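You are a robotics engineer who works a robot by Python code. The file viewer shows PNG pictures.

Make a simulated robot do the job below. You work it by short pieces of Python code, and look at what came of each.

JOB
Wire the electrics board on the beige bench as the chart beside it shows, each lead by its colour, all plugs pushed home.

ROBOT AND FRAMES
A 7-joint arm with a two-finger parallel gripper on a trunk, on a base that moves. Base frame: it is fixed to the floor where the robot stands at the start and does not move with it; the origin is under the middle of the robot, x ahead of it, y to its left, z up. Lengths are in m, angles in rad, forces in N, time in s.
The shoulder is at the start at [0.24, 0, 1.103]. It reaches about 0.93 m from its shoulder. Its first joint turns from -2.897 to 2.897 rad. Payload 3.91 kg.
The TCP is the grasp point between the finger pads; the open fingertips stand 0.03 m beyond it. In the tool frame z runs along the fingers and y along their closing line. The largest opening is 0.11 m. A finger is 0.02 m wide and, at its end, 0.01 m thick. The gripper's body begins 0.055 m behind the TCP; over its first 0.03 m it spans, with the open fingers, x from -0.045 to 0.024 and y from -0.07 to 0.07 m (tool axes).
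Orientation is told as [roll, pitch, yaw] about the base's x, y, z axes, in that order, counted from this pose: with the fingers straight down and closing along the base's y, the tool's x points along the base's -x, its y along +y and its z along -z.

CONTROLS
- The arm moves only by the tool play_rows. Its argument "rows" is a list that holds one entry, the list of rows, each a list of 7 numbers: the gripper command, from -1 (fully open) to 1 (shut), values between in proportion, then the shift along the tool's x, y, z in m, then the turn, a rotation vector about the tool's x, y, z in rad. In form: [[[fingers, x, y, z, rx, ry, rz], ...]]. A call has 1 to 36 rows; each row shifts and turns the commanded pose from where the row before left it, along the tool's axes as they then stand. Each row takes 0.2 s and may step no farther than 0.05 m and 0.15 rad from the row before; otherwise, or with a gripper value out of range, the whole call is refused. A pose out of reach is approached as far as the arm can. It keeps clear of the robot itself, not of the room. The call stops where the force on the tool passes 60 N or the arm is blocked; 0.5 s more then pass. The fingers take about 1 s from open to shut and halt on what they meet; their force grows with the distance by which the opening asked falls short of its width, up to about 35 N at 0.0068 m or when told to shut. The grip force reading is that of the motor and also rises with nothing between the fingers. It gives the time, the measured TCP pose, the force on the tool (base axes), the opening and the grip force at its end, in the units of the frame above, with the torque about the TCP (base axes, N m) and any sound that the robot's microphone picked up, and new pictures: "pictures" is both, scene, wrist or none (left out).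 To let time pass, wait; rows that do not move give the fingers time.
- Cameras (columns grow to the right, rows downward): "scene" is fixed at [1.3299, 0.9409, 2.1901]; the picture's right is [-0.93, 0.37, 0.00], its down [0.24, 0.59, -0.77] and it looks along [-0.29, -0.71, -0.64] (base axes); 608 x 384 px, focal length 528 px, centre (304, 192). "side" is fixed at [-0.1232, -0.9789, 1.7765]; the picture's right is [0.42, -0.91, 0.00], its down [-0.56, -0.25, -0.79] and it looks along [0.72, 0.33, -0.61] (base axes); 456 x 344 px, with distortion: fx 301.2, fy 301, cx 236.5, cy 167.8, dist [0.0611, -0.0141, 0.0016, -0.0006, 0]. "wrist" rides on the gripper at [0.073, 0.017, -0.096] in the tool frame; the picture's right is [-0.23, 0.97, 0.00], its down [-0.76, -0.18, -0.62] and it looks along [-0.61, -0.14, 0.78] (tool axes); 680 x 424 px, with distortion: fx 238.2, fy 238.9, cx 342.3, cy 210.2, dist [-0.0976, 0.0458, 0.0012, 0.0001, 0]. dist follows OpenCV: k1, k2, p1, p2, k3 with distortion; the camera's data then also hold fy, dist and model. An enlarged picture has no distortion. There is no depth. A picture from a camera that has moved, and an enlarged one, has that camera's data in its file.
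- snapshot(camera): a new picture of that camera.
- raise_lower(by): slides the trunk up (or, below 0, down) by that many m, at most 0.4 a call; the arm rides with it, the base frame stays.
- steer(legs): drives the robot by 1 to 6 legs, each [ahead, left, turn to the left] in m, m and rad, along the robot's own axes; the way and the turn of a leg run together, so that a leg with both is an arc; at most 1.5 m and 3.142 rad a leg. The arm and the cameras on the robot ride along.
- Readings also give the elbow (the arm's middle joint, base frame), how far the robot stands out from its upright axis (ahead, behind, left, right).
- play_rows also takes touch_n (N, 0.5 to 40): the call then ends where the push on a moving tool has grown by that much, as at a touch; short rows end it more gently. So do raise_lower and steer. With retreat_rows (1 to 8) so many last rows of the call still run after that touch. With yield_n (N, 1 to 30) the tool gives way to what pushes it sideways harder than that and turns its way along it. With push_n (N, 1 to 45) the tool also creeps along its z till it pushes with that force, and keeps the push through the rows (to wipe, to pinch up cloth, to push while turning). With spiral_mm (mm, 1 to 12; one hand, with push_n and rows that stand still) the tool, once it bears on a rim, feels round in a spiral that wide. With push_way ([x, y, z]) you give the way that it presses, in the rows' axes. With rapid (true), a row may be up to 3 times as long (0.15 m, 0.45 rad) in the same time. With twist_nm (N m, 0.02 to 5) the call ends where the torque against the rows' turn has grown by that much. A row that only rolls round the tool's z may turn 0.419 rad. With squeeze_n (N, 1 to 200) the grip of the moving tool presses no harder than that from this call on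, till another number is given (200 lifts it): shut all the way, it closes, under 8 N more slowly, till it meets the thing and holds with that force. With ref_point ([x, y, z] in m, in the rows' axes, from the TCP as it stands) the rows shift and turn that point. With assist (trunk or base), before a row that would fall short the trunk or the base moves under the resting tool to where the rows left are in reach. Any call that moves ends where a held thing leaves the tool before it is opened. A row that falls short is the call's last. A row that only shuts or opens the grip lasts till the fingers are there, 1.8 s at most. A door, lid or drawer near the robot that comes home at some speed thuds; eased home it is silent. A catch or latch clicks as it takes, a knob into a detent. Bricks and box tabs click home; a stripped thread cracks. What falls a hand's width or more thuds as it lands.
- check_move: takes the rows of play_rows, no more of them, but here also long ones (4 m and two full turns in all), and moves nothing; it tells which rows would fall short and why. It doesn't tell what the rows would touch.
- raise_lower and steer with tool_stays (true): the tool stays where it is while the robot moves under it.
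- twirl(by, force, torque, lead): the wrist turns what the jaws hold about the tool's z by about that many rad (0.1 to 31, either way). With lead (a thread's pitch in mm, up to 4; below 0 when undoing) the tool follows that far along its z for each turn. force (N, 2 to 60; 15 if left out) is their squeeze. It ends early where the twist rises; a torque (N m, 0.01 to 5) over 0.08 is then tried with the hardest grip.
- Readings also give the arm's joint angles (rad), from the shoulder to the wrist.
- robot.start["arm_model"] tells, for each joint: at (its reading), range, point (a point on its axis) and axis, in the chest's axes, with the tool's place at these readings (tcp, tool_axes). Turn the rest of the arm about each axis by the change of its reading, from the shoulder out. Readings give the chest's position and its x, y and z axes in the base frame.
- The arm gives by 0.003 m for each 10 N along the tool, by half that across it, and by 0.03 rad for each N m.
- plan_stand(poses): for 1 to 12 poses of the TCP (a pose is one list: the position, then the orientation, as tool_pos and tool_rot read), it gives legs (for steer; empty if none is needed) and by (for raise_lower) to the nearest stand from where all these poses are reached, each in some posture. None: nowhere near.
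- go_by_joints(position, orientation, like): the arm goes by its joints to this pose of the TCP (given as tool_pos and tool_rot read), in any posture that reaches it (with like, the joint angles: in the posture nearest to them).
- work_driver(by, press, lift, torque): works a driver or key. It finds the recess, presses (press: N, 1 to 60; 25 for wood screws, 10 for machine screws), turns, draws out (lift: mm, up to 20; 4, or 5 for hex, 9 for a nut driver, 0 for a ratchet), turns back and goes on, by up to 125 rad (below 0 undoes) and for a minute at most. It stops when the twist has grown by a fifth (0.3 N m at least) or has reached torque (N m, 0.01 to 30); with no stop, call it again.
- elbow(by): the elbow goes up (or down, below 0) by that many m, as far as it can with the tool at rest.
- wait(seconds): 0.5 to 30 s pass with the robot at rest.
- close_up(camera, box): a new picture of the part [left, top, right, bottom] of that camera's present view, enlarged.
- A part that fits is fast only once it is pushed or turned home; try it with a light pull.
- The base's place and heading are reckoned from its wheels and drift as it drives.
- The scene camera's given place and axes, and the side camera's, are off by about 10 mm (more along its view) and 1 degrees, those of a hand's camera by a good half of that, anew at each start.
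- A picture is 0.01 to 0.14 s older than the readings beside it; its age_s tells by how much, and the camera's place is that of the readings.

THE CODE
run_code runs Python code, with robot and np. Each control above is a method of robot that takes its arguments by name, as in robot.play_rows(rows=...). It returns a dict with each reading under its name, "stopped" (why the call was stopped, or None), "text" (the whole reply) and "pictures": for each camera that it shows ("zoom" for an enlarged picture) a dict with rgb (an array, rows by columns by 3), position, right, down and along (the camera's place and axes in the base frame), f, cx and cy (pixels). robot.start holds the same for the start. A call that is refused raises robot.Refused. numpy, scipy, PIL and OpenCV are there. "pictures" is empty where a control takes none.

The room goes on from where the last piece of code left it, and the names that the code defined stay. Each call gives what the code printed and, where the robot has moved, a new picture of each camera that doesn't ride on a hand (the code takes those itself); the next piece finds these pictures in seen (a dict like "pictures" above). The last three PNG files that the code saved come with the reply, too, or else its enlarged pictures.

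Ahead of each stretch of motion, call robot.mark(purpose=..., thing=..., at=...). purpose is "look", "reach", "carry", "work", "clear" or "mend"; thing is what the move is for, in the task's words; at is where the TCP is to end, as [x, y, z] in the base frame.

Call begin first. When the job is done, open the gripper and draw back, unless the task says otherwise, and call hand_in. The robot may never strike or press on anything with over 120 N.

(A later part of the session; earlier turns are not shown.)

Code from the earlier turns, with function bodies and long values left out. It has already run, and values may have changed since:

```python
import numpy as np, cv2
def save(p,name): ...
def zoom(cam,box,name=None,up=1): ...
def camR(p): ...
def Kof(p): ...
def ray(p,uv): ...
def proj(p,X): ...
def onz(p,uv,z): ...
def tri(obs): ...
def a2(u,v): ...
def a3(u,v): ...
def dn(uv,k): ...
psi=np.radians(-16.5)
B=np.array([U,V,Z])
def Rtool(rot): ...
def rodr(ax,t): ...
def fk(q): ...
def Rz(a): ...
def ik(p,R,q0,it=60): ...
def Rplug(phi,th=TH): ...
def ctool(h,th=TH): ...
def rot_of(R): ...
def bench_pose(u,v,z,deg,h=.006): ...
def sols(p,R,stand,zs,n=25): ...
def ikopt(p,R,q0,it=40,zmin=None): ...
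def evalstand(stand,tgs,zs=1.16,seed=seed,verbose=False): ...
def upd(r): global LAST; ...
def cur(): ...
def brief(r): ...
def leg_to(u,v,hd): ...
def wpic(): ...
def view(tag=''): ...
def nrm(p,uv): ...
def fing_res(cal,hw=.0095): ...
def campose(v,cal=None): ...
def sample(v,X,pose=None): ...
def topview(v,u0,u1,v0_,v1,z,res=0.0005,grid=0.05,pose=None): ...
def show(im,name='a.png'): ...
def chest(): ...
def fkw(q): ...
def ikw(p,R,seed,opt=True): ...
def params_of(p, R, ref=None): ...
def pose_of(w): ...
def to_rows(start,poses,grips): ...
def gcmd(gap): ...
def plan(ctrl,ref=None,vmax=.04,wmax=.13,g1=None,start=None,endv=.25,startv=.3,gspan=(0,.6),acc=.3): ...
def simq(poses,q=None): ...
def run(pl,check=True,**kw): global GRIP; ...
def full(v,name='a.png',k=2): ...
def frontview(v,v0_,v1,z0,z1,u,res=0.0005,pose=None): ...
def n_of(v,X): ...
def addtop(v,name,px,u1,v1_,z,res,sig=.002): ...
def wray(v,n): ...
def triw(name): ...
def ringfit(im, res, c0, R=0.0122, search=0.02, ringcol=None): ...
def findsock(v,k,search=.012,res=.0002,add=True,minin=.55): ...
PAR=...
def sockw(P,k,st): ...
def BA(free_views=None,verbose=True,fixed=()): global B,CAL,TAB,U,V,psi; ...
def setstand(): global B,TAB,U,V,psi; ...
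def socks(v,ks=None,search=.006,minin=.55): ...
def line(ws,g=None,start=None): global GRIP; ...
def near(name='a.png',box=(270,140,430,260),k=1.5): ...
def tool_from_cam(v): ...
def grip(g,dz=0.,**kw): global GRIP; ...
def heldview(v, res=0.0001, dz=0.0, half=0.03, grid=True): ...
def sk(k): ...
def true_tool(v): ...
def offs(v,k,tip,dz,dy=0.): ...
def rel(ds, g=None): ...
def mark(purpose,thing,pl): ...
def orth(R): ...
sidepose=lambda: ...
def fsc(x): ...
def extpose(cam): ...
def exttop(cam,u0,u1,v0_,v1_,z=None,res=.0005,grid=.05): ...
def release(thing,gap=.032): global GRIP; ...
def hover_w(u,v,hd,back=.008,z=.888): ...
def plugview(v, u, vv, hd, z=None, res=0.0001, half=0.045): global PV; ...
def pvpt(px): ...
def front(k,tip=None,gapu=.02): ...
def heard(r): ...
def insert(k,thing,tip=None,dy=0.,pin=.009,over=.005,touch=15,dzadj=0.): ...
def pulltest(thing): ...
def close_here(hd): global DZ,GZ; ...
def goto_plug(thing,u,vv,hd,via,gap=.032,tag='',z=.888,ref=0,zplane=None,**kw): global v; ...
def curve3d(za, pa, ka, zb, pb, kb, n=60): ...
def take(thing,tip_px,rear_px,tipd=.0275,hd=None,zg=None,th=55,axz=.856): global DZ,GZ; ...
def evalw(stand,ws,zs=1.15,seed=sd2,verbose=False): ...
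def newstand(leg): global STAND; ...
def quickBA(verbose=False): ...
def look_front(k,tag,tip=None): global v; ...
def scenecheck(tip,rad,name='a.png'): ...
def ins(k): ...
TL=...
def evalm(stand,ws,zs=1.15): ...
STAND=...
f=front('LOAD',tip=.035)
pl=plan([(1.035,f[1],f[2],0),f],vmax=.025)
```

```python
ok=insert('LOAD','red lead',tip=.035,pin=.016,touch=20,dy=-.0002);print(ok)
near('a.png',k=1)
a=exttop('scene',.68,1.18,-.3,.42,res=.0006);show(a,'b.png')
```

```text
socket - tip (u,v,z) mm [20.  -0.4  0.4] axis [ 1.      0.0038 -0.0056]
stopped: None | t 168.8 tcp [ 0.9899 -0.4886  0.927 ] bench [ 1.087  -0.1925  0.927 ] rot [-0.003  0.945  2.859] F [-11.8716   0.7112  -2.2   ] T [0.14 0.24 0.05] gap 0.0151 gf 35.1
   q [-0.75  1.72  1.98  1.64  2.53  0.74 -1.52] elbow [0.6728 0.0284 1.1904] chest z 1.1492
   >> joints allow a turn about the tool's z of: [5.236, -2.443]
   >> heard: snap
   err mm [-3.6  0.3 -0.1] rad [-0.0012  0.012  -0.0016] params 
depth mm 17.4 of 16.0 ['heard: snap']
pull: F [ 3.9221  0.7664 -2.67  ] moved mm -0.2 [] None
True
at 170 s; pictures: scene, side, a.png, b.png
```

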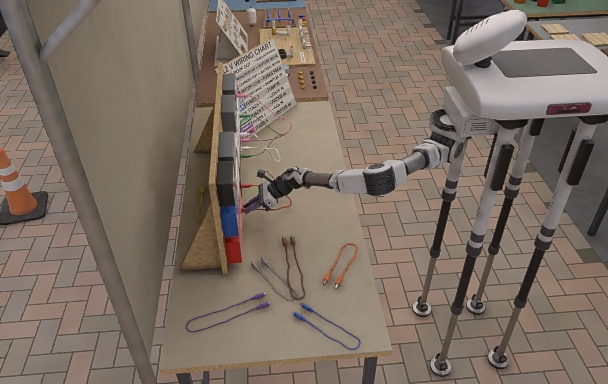

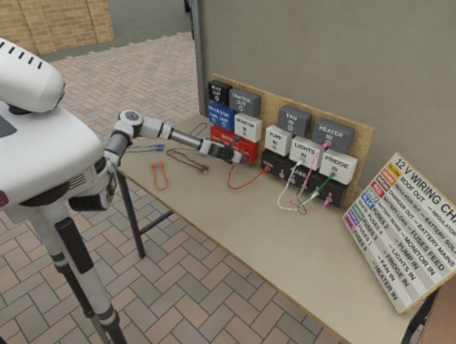

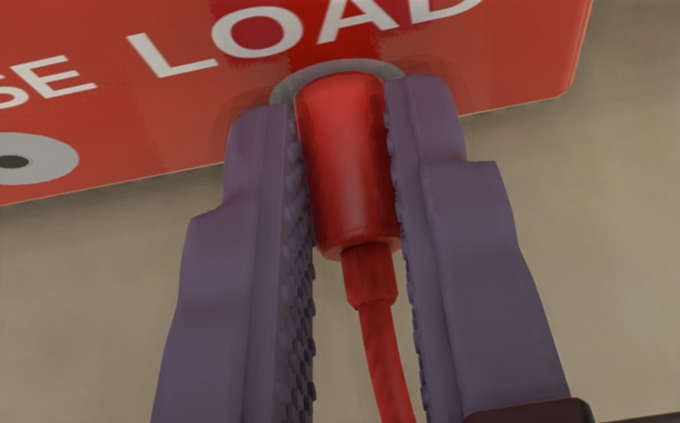

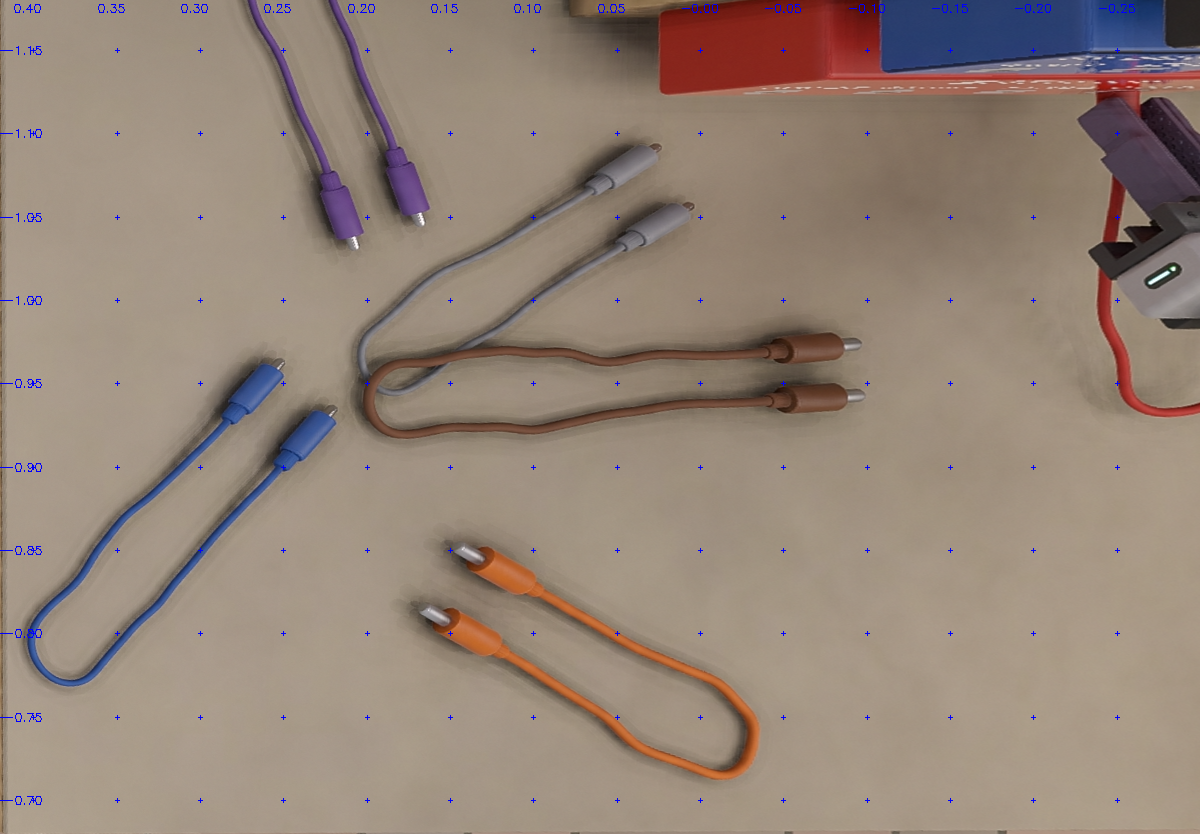

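```python
release('red lead',.034)
w=params_of(*cur(),ref=0)
goto_plug('grey lead',1.045,.0255,-61,[(w[0]-.06,w[1],w[2]+.04,0),(1.0,-.12,.97,-15),(1.02,.01,.955,-52)],gap=.03,tag='grey hover')
```

```text
released: gap 0.0344 F [ 0.4836 -0.5883  0.    ] []
13 rows; sim end [-0.82  1.7   2.53  0.75  2.77 -1.19 -1.23  0.  ]
stopped: None | t 173.7 tcp [ 1.0039 -0.2446  0.9052] bench [1.0323 0.0457 0.9052] rot [-0.007  0.968  1.789] F [0.3841 0.1118 0.1   ] T [-0.05  0.01  0.02] gap 0.0312 gf 0.1
   q [-0.82  1.7   2.55  0.76  2.75 -1.19 -1.22] elbow [0.649  0.056  1.1669] chest z 1.1481
   >> joints allow a turn about the tool's z of: [4.189, -1.745]
   err mm [-1.  -1.1 -1.2] rad [-0.0051 -0.0074  0.001 ] params [  1.0403   0.0313   0.8869 -60.9418  55.4632]
SOLAR d mm [1.5 0.4] r 0.0125 q 1.0 | MAINS d mm [2.3 0.1] r 0.0125 q 1.0 |
at 174 s; pictures: scene, side, a.png
```

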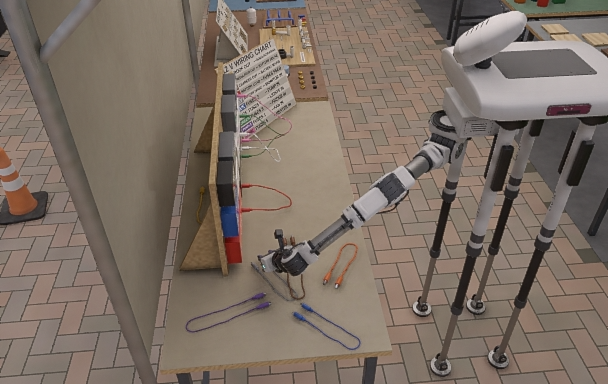

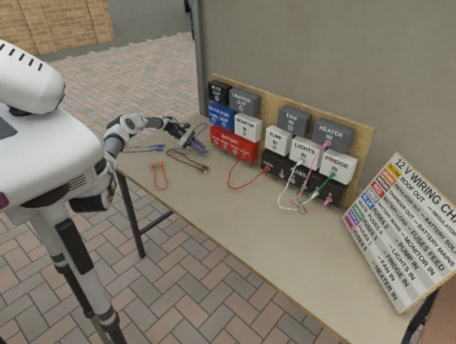

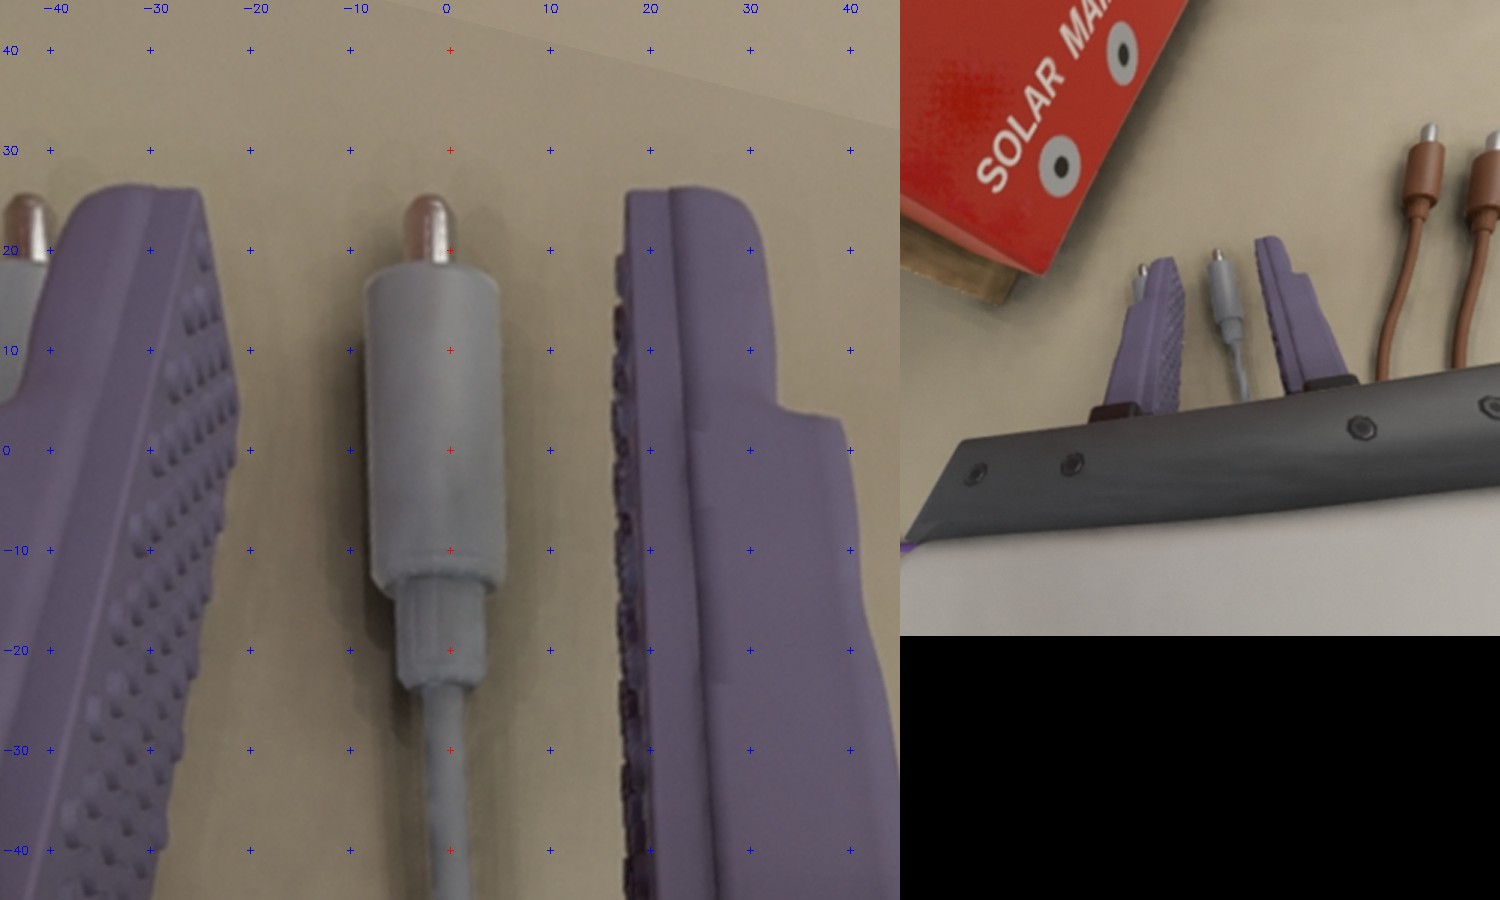

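```python
def testseq(down,ctrl,**kw):
    p1=line([down]);p2=plan(ctrl,start=p1['poses'][-1],**kw);rows=p1['rows']+p2['rows']
    t=robot.check_move(rows=[rows[:36]])['text'];print(len(rows),t[:220]);print(np.round(simq(p1['poses']+p2['poses']),2)[::3])
DZ=-.002;f=front('SENSE')
cA=[(1.025,.025,.92,-50),(.96,-.03,1.0,-15),(.96,-.125,.98,3),(1.02,f[1],f[2]+.005,0),f]
testseq((1.045,.028,.858,-60),cA,vmax=.032)
```

```text
16 every row is in reach
[[-0.8   1.65  2.55  0.73  2.75 -1.16 -1.21  0.  ]
 [-0.98  1.93  2.48  1.27  2.63 -0.78 -1.23  0.  ]
 [-1.21  2.11  2.22  1.8   2.37 -0.19 -1.17  0.  ]
 [-1.33  1.82  1.8   2.12  2.44  0.66 -1.28  0.  ]
 [-1.1   1.65  1.84  1.98  2.6   0.84 -1.4   0.  ]
 [-0.98  1.61  1.87  1.75  2.57  0.75 -1.35  0.  ]]
at 174 s; pictures: scene, side
```

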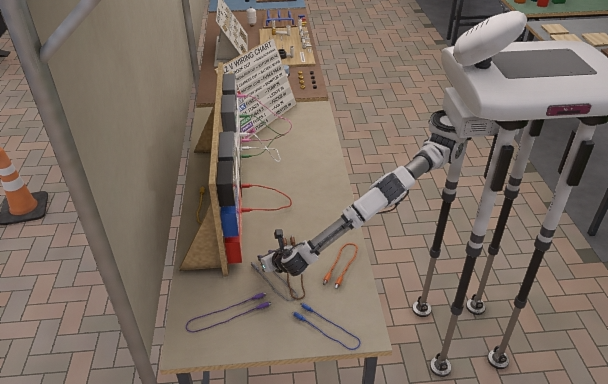

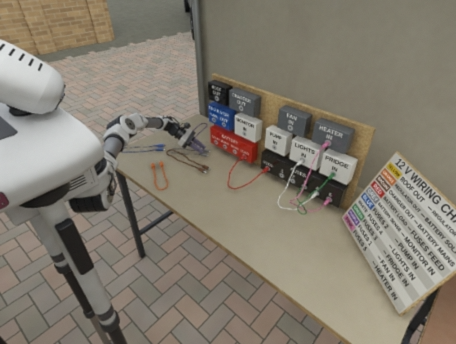

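```python
if take('grey lead',(429,194),(443,683)):
    f=front('SENSE')
    cA=[(1.035,.015,.93,-52),(.98,-.04,1.0,-20),(.96,-.125,.98,3),(1.02,f[1],f[2]+.005,0),f]
    pl=plan(cA,vmax=.03)
    mark('carry','grey lead',pl)
    if run(pl) is not None:
        look_front('SENSE','SENSE front')
        a=exttop('scene',.68,1.18,-.3,.42,res=.0007);show(a,'b.png')
```

```text
plug [1.0452 0.0278] -59.4
stopped: None | t 175.6 tcp [ 1.0072 -0.249   0.879 ] bench [1.0367 0.0424 0.879 ] rot [0.007 0.956 1.827] F [-0.0122 -0.316   0.3   ] T [ 0.01 -0.03 -0.01] gap 0.0312 gf 0.1
   q [-0.8   1.66  2.56  0.74  2.74 -1.15 -1.22] elbow [0.6508 0.0561 1.1488] chest z 1.1481
   >> joints allow a turn about the tool's z of: [4.189, -1.745]
   err mm [-0.3  0.5  2.6] rad [ 0.0013  0.0055 -0.0011] params [  1.0448   0.0284   0.8605 -59.4226  54.7756]
gap 0.012 grip z 0.859 0.8604 0.8584 DZ -0.003
stopped: None | t 179.9 tcp [ 0.978  -0.4179  0.9287] bench [ 1.0558 -0.128   0.9287] rot [0.003 0.961 2.864] F [-0.5797  0.5603 -0.1   ] T [ 0.03 -0.02  0.03] gap 0.012 gf 35.0
   q [-0.98  1.6   1.86  1.75  2.58  0.76 -1.34] elbow [0.6138 0.0855 1.149 ] chest z 1.1476
   >> joints allow a turn about the tool's z of: [5.236, -2.793]
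   err mm [-0.6  0.1 -1.2] rad [-0.0017 -0.0011  0.0031] params [ 1.0721 -0.128   0.9103  0.1799 55.0614]
cam params [ 1.0722 -0.1283  0.9097 -0.0128 55.0544]
SOLAR d mm [-1.   1.2] r 0.0125 q 1.0 | MAINS d mm [-0.3  0.9] r 0.0126 q 1.0 | SENSE d mm [0.1 0.7] r 0.0126 q 1.0 | LOAD d mm [0.3 0.4] r 0.0126 q 0.75 | 
socket - tip (u,v,z) mm [20.8  0.5  1.9] axis [1.     0.0019 0.0007]
at 180 s; pictures: scene, side, a.png, b.png
```

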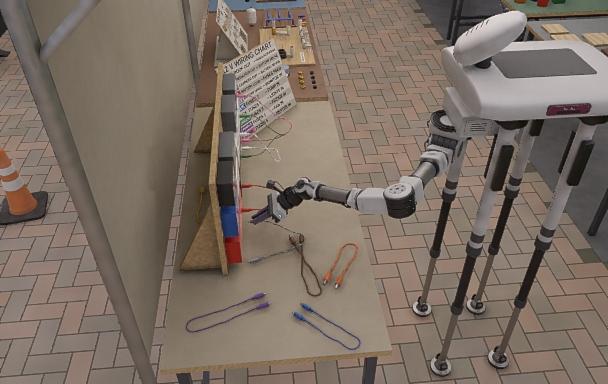

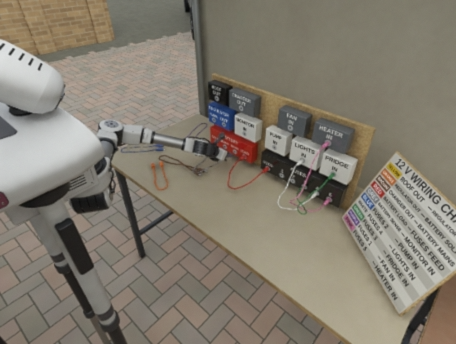

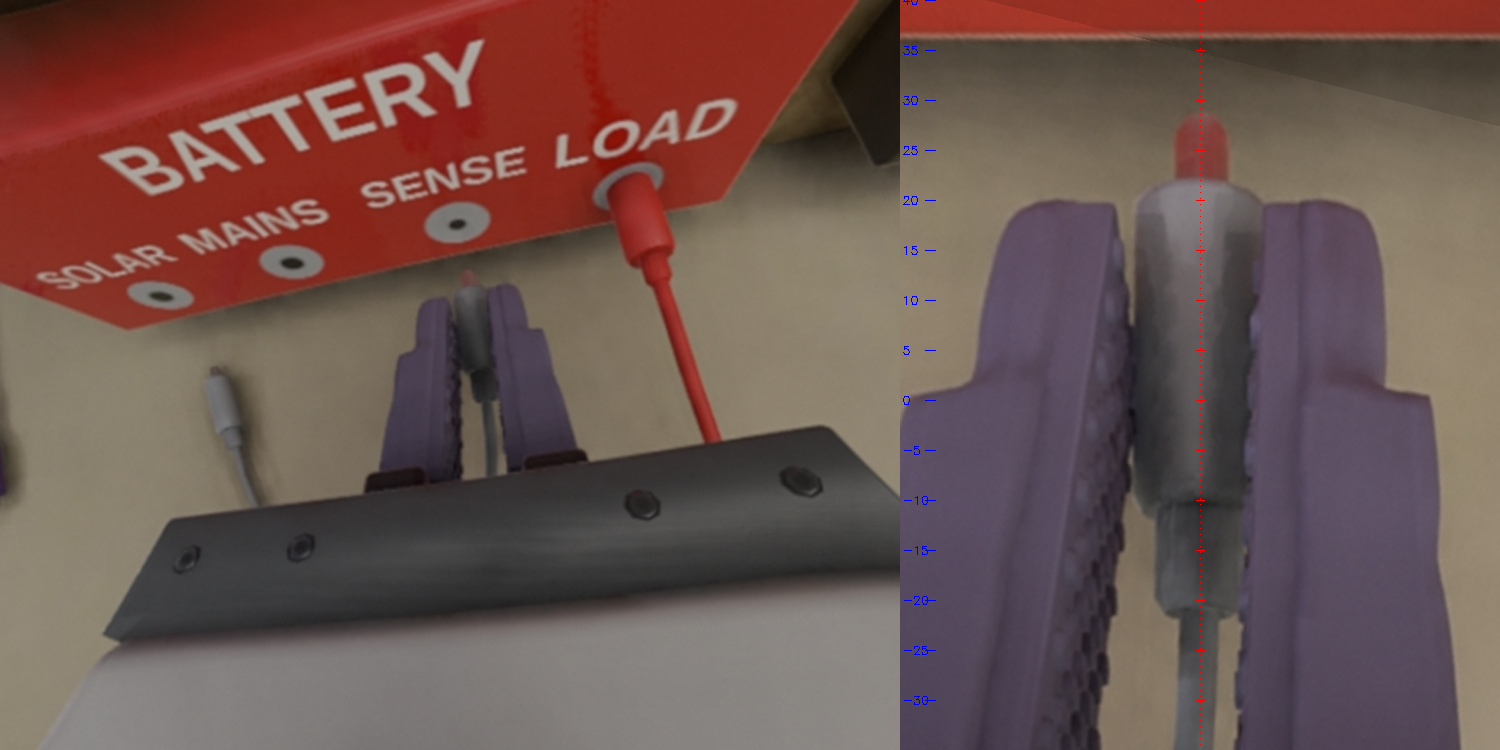

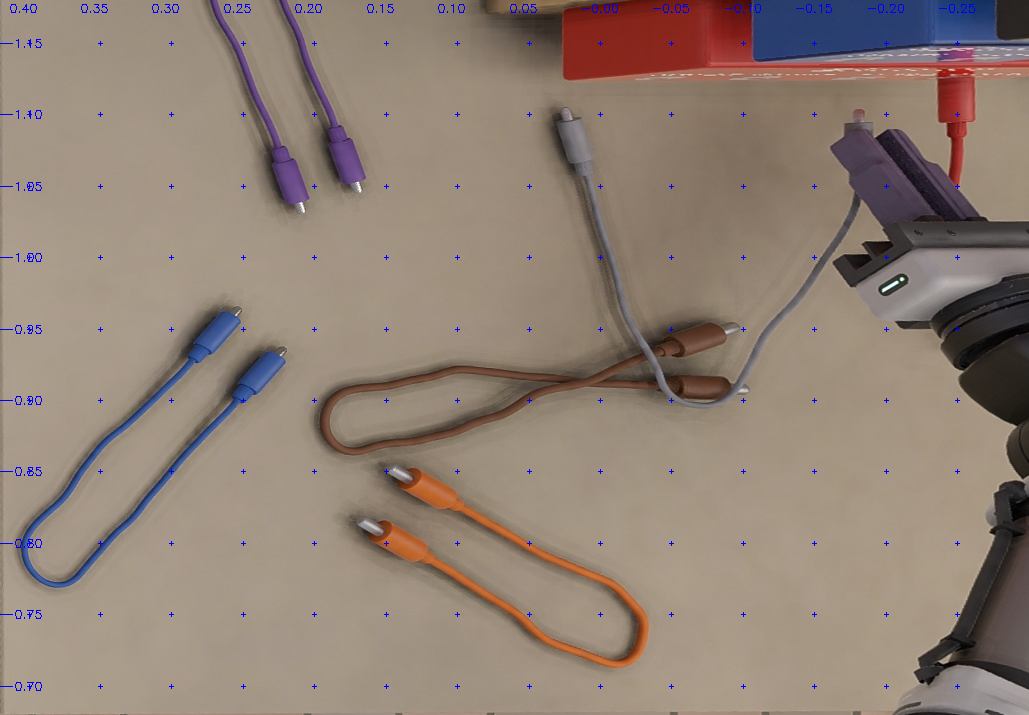

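```python
ok=insert('SENSE','grey lead',tip=.0282,dzadj=-.0006);print(ok)
near('a.png',k=1)
a=exttop('scene',.82,1.18,-.25,.22,res=.0005);show(a,'b.png')
```

```text
socket - tip (u,v,z) mm [20.1  0.5  1.9] axis [1.     0.0019 0.0007]
stopped: None | t 182.8 tcp [ 1.0075 -0.4258  0.9311] bench [ 1.0865 -0.1259  0.9311] rot [0.003 0.954 2.863] F [-9.9737  2.3969 -0.9   ] T [0.05 0.21 0.04] gap 0.012 gf 35.0
   q [-0.91  1.6   1.86  1.63  2.51  0.71 -1.29] elbow [0.6343 0.0731 1.1519] chest z 1.1506
   >> joints allow a turn about the tool's z of: [5.236, -2.793]
   >> heard: snap
   err mm [-3.6  0.2  1.1] rad [-0.     0.007 -0.001] params 
depth mm 10.4 of 9.0 ['heard: snap']
pull: F [ 4.7619 -1.035  -0.74  ] moved mm -0.2 [] None
True
at 184 s; pictures: scene, side, a.png, b.png
```

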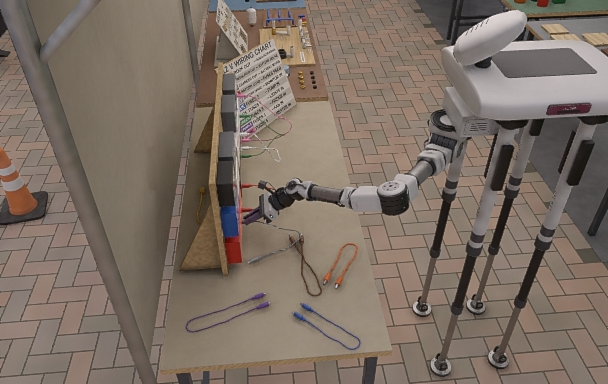

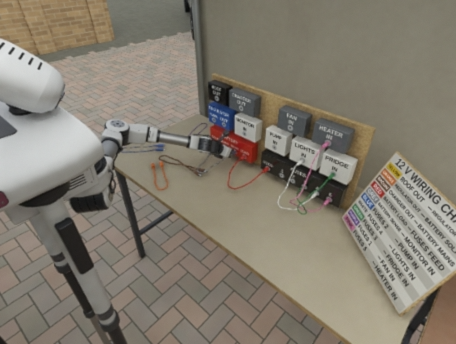

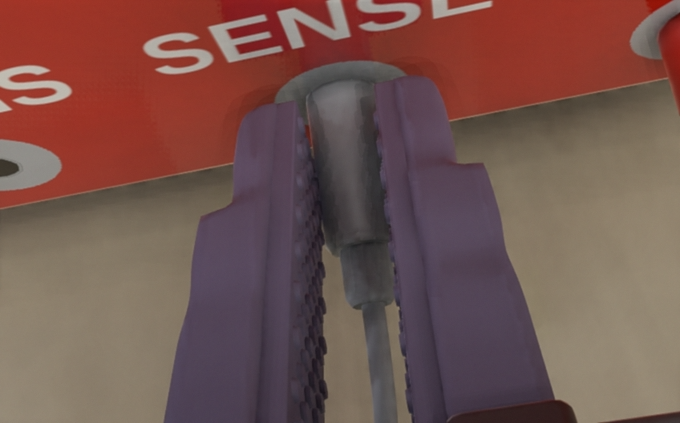

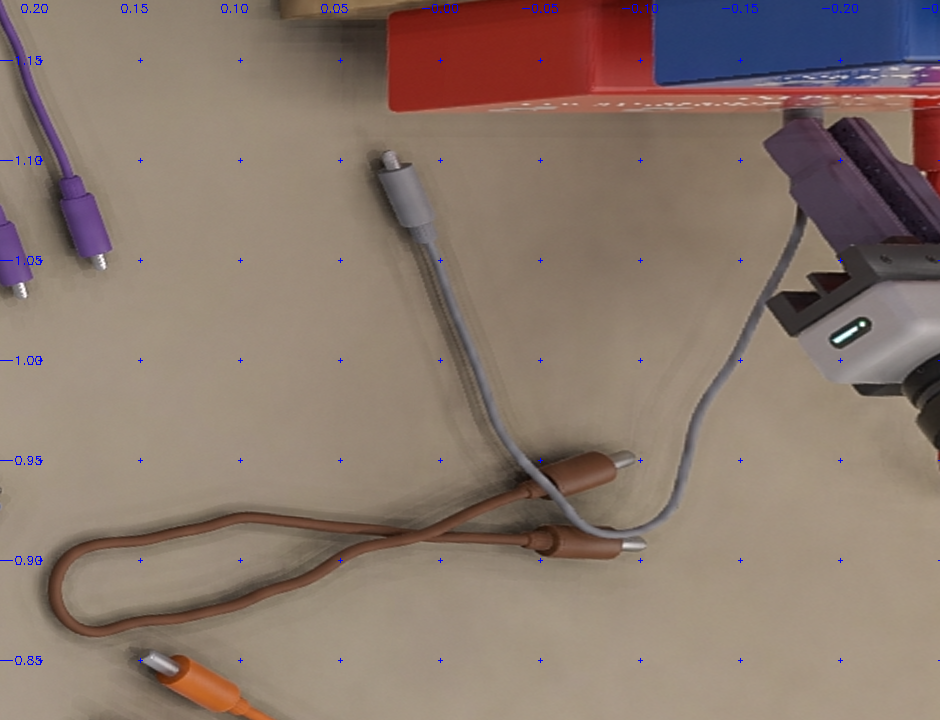

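```python
release('grey lead',.03)
w=params_of(*cur(),ref=0)
goto_plug('grey lead',1.079,.017,19,[(w[0]-.055,w[1],w[2]+.04,0),(1.035,-.05,.965,10)],gap=.032,tag='grey2 hover')
```

```text
released: gap 0.0297 F [-0.2925  0.6438 -0.5   ] []
8 rows; sim end [-1.08  1.55  1.88  1.63  2.63  0.85 -1.44  0.  ]
stopped: None | t 186.6 tcp [ 1.0157 -0.2861  0.909 ] bench [1.0552 0.0105 0.909 ] rot [-0.008  0.953 -3.102] F [-0.6719 -0.1965 -0.1   ] T [ 0.   -0.02  0.04] gap 0.032 gf 0.0
   q [-1.08  1.58  1.88  1.64  2.6   0.84 -1.44] elbow [0.5861 0.1076 1.1337] chest z 1.1465
   >> joints allow a turn about the tool's z of: [5.236, -2.269]
   err mm [-0.9  1.4  2.6] rad [ 0.0021  0.008  -0.001 ] params [ 1.0704  0.0158  0.8905 18.9432 54.604 ]
SOLAR d mm [0.2 0.7] r 0.0126 q 1.0 | MAINS d mm [0.4 0.5] r 0.0126 q 1.0 | SENSE d mm [0.5 0.3] r 0.0125 q 0.44 |
at 187 s; pictures: scene, side, a.png
```

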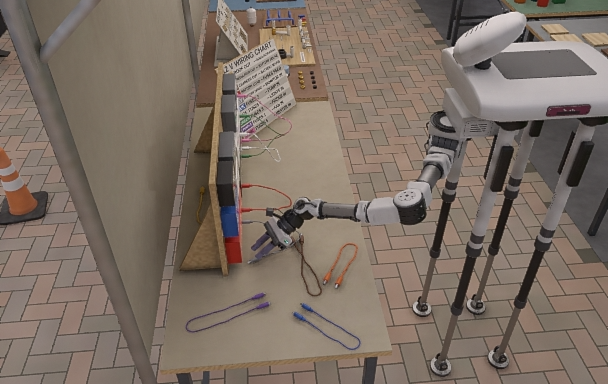

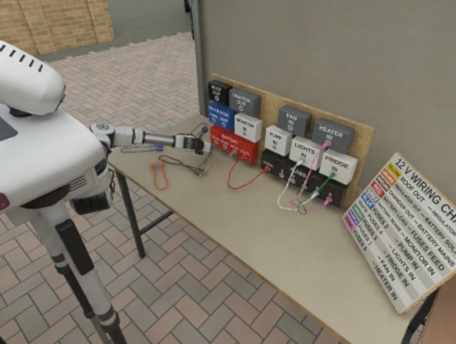

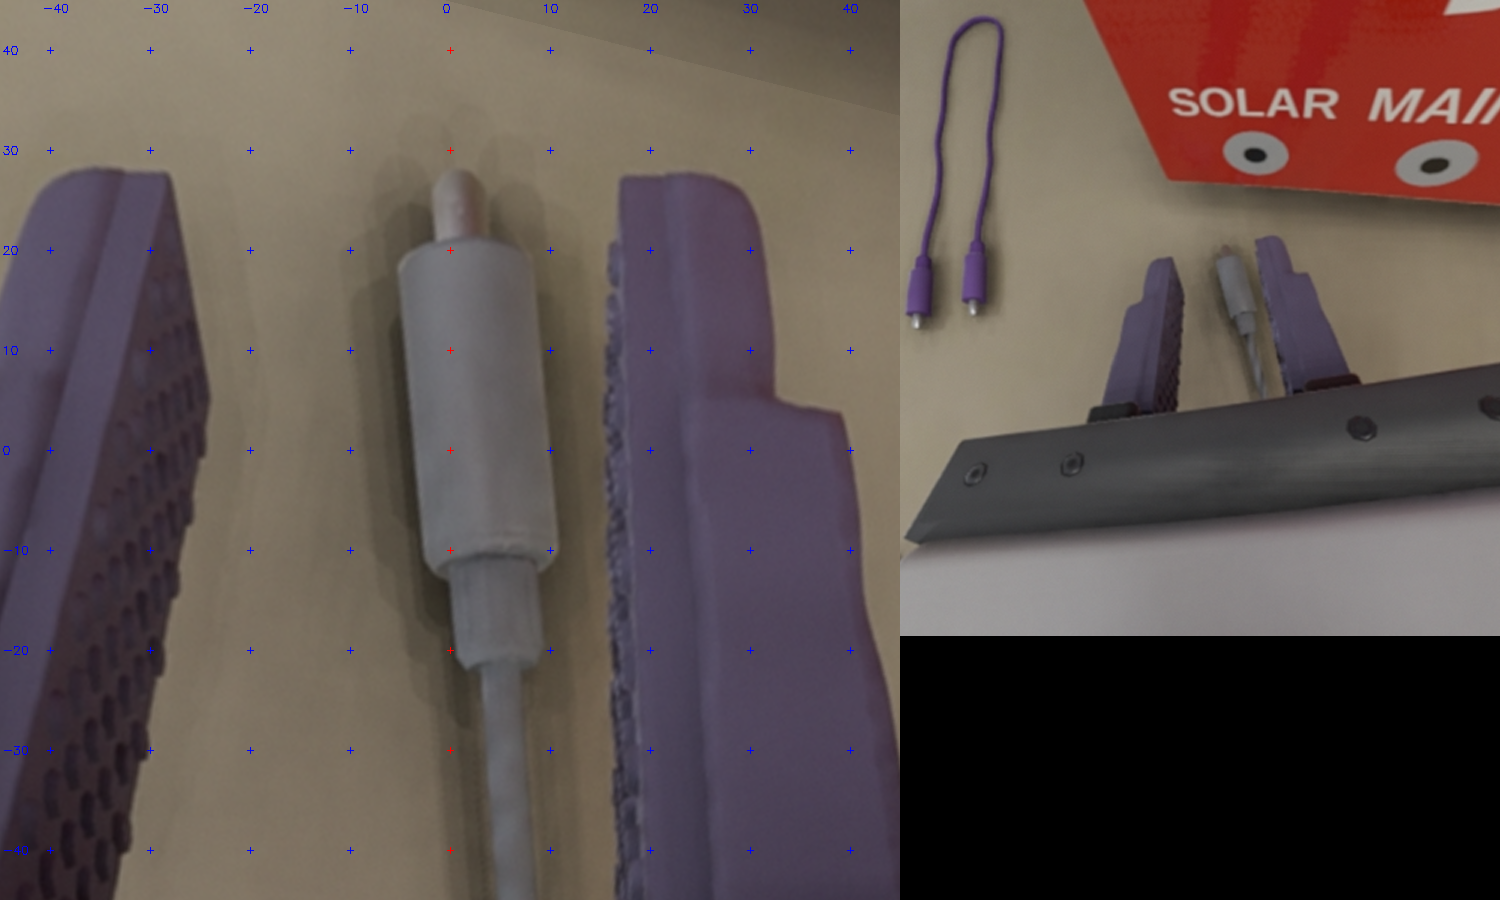

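```python
if take('grey lead',(457,168),(500,664)):
    w=params_of(*cur(),ref=20);f=front('MONITOR')
    pl=plan([(w[0]-.015,w[1]-.005,.94,18),(1.04,-.05,1.05,8),(1.04,f[1],f[2]+.005,0),f],vmax=.032)
    mark('carry','grey lead',pl)
    if run(pl) is not None:
        look_front('MONITOR','MONITOR front');scenecheck(.0275,.007,'b.png')
```

```text
plug [1.0808 0.0144] 24.0
stopped: None | t 188.7 tcp [ 1.0259 -0.2921  0.8775] bench [1.0666 0.0076 0.8775] rot [ 0.001  0.962 -3.002] F [ 0.1331 -1.5239  0.4   ] T [ 0.01 -0.01  0.  ] gap 0.032 gf 0.0
   q [-1.01  1.49  1.88  1.56  2.68  0.92 -1.52] elbow [0.6043 0.0923 1.1072] chest z 1.1466
   >> joints allow a turn about the tool's z of: [5.236, -1.92]
   err mm [ 0.8 -0.1  1.1] rad [ 0.0003 -0.0021  0.0052] params [ 1.0815  0.0143  0.8591 24.2521 55.1186]
gap 0.0119 grip z 0.8575 0.8586 0.856 DZ -0.0015
stopped: None | t 192.3 tcp [ 0.9619 -0.4757  1.0571] bench [ 1.0568 -0.1866  1.0571] rot [-0.004  0.959  2.859] F [ 0.3323 -0.4238 -0.8   ] T [ 0.01 -0.02 -0.01] gap 0.0119 gf 34.7
   q [-0.9   1.8   1.7   1.8   2.3   0.9  -1.29] elbow [0.6349 0.063  1.2325] chest z 1.1556
   >> joints allow a turn about the tool's z of: [4.538, -2.618]
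   err mm [-0.1 -0.4 -1.1] rad [0.0023 0.0009 0.0052] params [ 1.073  -0.1865  1.0387  0.2973 54.9469]
cam params [ 1.0734 -0.1878  1.0381  0.0927 54.8949]
PANEL d mm [-0.8  0.5] r 0.0125 q 1.0 | REGOUT d mm [-0.7  0.5] r 0.0125 q 1.0 | MONITOR d mm [-0.4  0.5] r 0.0125 q 1.0 | SOLAR d mm [-0.6  1. ] r 0.0126 q 0.85 | MAINS d mm [-0.3  0.6] r 0.0127 q 0.97 | SENSE d mm [-0.4  0.5] r 0.0128 q 0.47 | PUMP d mm [0.1 0.3] r 0.0125 q 1.0 | FEED d mm [0.3 0.7] r 0.0126 q 0.72 | F1 d mm [0.4 0.5] r 0.0127 q 0.96 | F2 d mm [1.1 0.9] r 0.0126 q 0.97 | 
socket - tip (u,v,z) mm [20.   1.2  1.8] axis [ 1.      0.0015 -0.0019]
px per mm 10.079772024692057
at 192 s; pictures: scene, side, a.png, b.png
```

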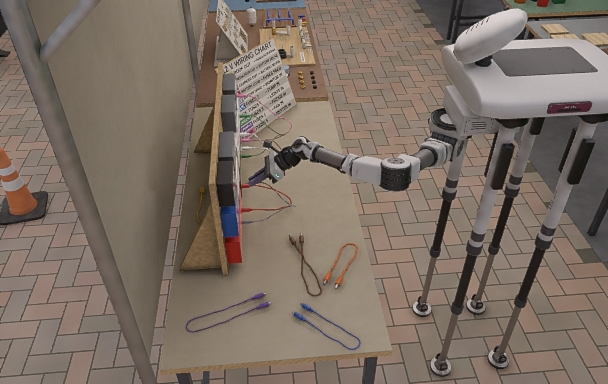

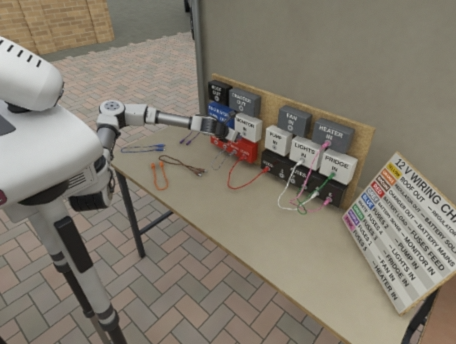

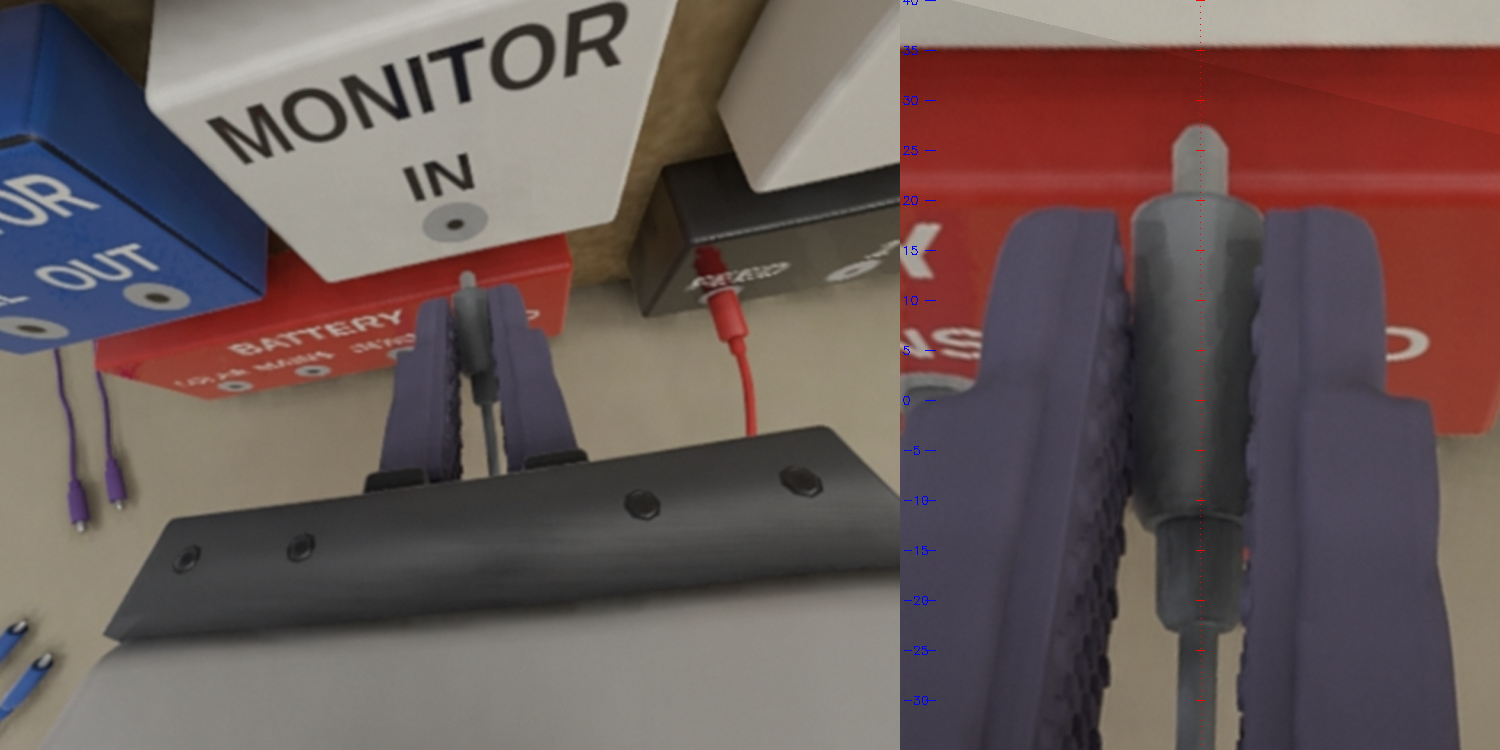

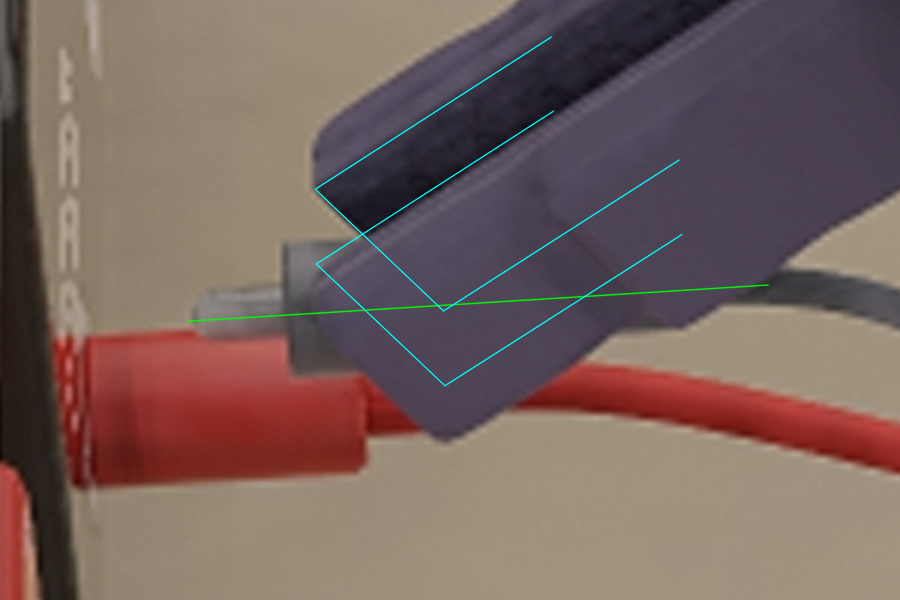

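```python
ok=insert('MONITOR','grey lead',tip=.027,dzadj=-.001);print(ok)
near('a.png',k=1)
a=exttop('scene',.68,1.14,-.3,.32,res=.0006);show(a,'b.png')
```

```text
socket - tip (u,v,z) mm [20.5  1.2  1.8] axis [ 1.      0.0015 -0.0019]
stopped: None | t 195.0 tcp [ 0.9923 -0.4832  1.0583] bench [ 1.088  -0.1853  1.0583] rot [-0.001  0.952  2.858] F [-9.4522  0.2575  0.9   ] T [0.02 0.1  0.02] gap 0.0119 gf 35.3
   q [-0.84  1.78  1.71  1.68  2.26  0.87 -1.22] elbow [0.6512 0.0494 1.2241] chest z 1.1559
   >> joints allow a turn about the tool's z of: [4.538, -2.618]
   >> heard: snap
   err mm [-3.2  0.1  0.4] rad [-0.0017  0.007  -0.0034] params 
depth mm 10.8 of 9.0 ['heard: snap']
pull: F [ 2.3577 -0.0816  0.47  ] moved mm -0.1 [] None
True
at 196 s; pictures: scene, side, a.png, b.png
```

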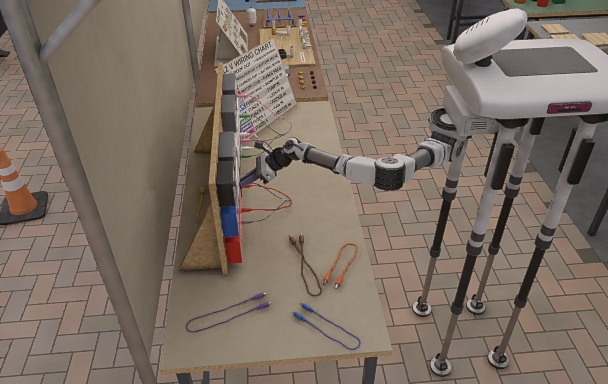

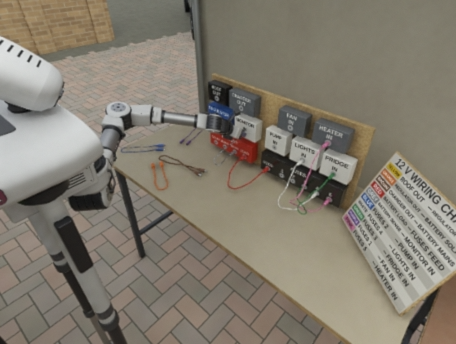

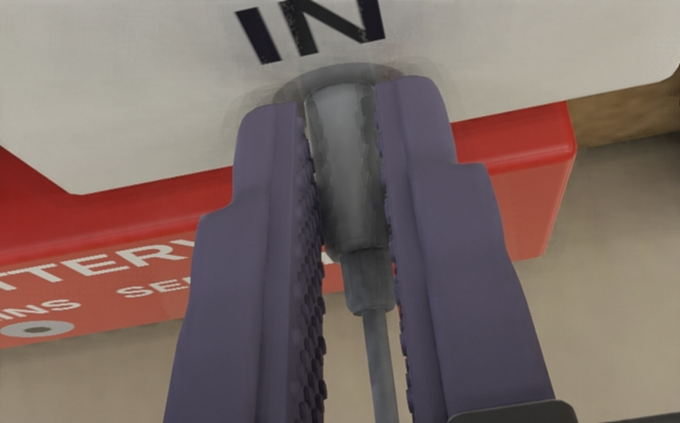

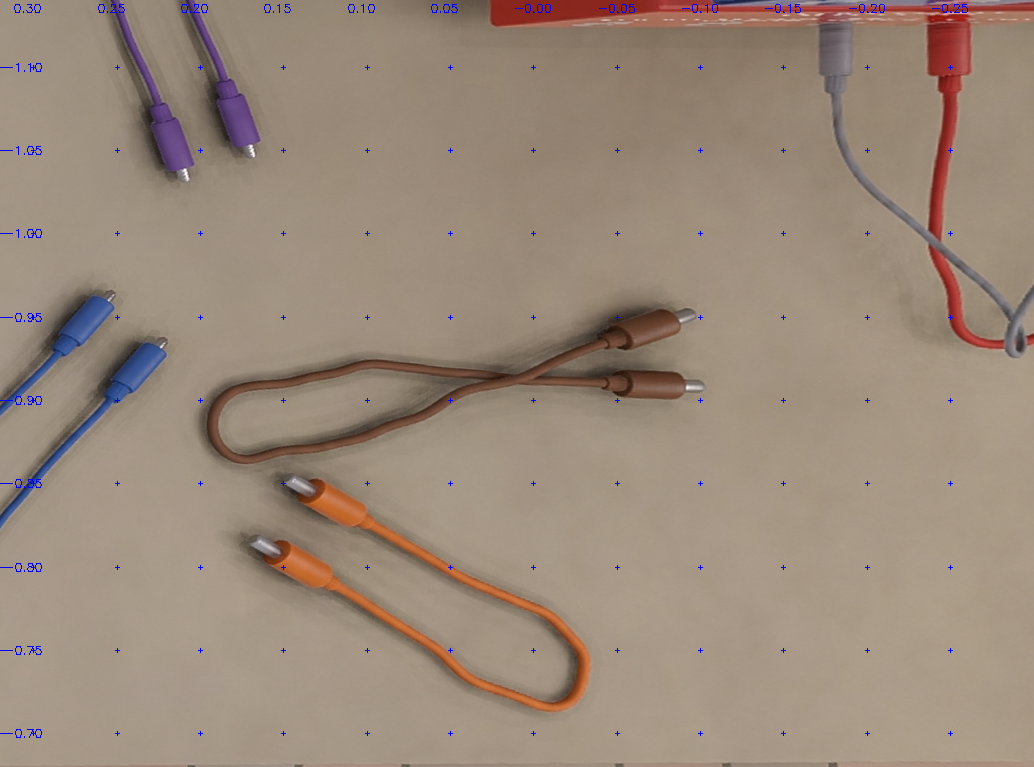

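```python
release('grey lead',.034)
w=params_of(*cur(),ref=0)
goto_plug('brown lead',.9435,-.067,-72,[(w[0]-.06,w[1],w[2]+.04,0),(.97,-.12,1.07,-35),(.94,-.06,.98,-68)],gap=.032,tag='brown hover',z=.892,zplane=TAB+.008)
```

```text
released: gap 0.0339 F [ 0.2924 -0.6438  0.1   ] []
14 rows; sim end [-1.27  1.26  1.54  1.39  0.96  1.2   1.33  0.  ]
stopped: None | t 200.3 tcp [ 0.8861 -0.3048  0.9102] bench [ 0.936  -0.0439  0.9102] rot [0.013 0.96  1.608] F [ 0.5568 -1.1916 -0.8   ] T [-0.02  0.    0.03] gap 0.0323 gf 0.0
   q [-1.27  1.24  1.5   1.39  0.99  1.24  1.31] elbow [0.5236 0.1255 1.0389] chest z 1.1526
   >> joints allow a turn about the tool's z of: [1.745, -5.061]
   err mm [ 0.   0.  -0.2] rad [-0.0024  0.0071 -0.0031] params [  0.9409  -0.0594   0.8918 -72.1792  55.007 ]
SOLAR d mm [ 1.  -0.4] r 0.0126 q 1.0 | MAINS d mm [ 1.3 -0.4] r 0.0126 q 1.0 | SENSE d mm [ 1.6 -0.5] r 0.0126 q 0.81 | LOAD d mm [ 2.  -0.5] r 0.0126 q 0.68 |
at 200 s; pictures: scene, side, a.png
```

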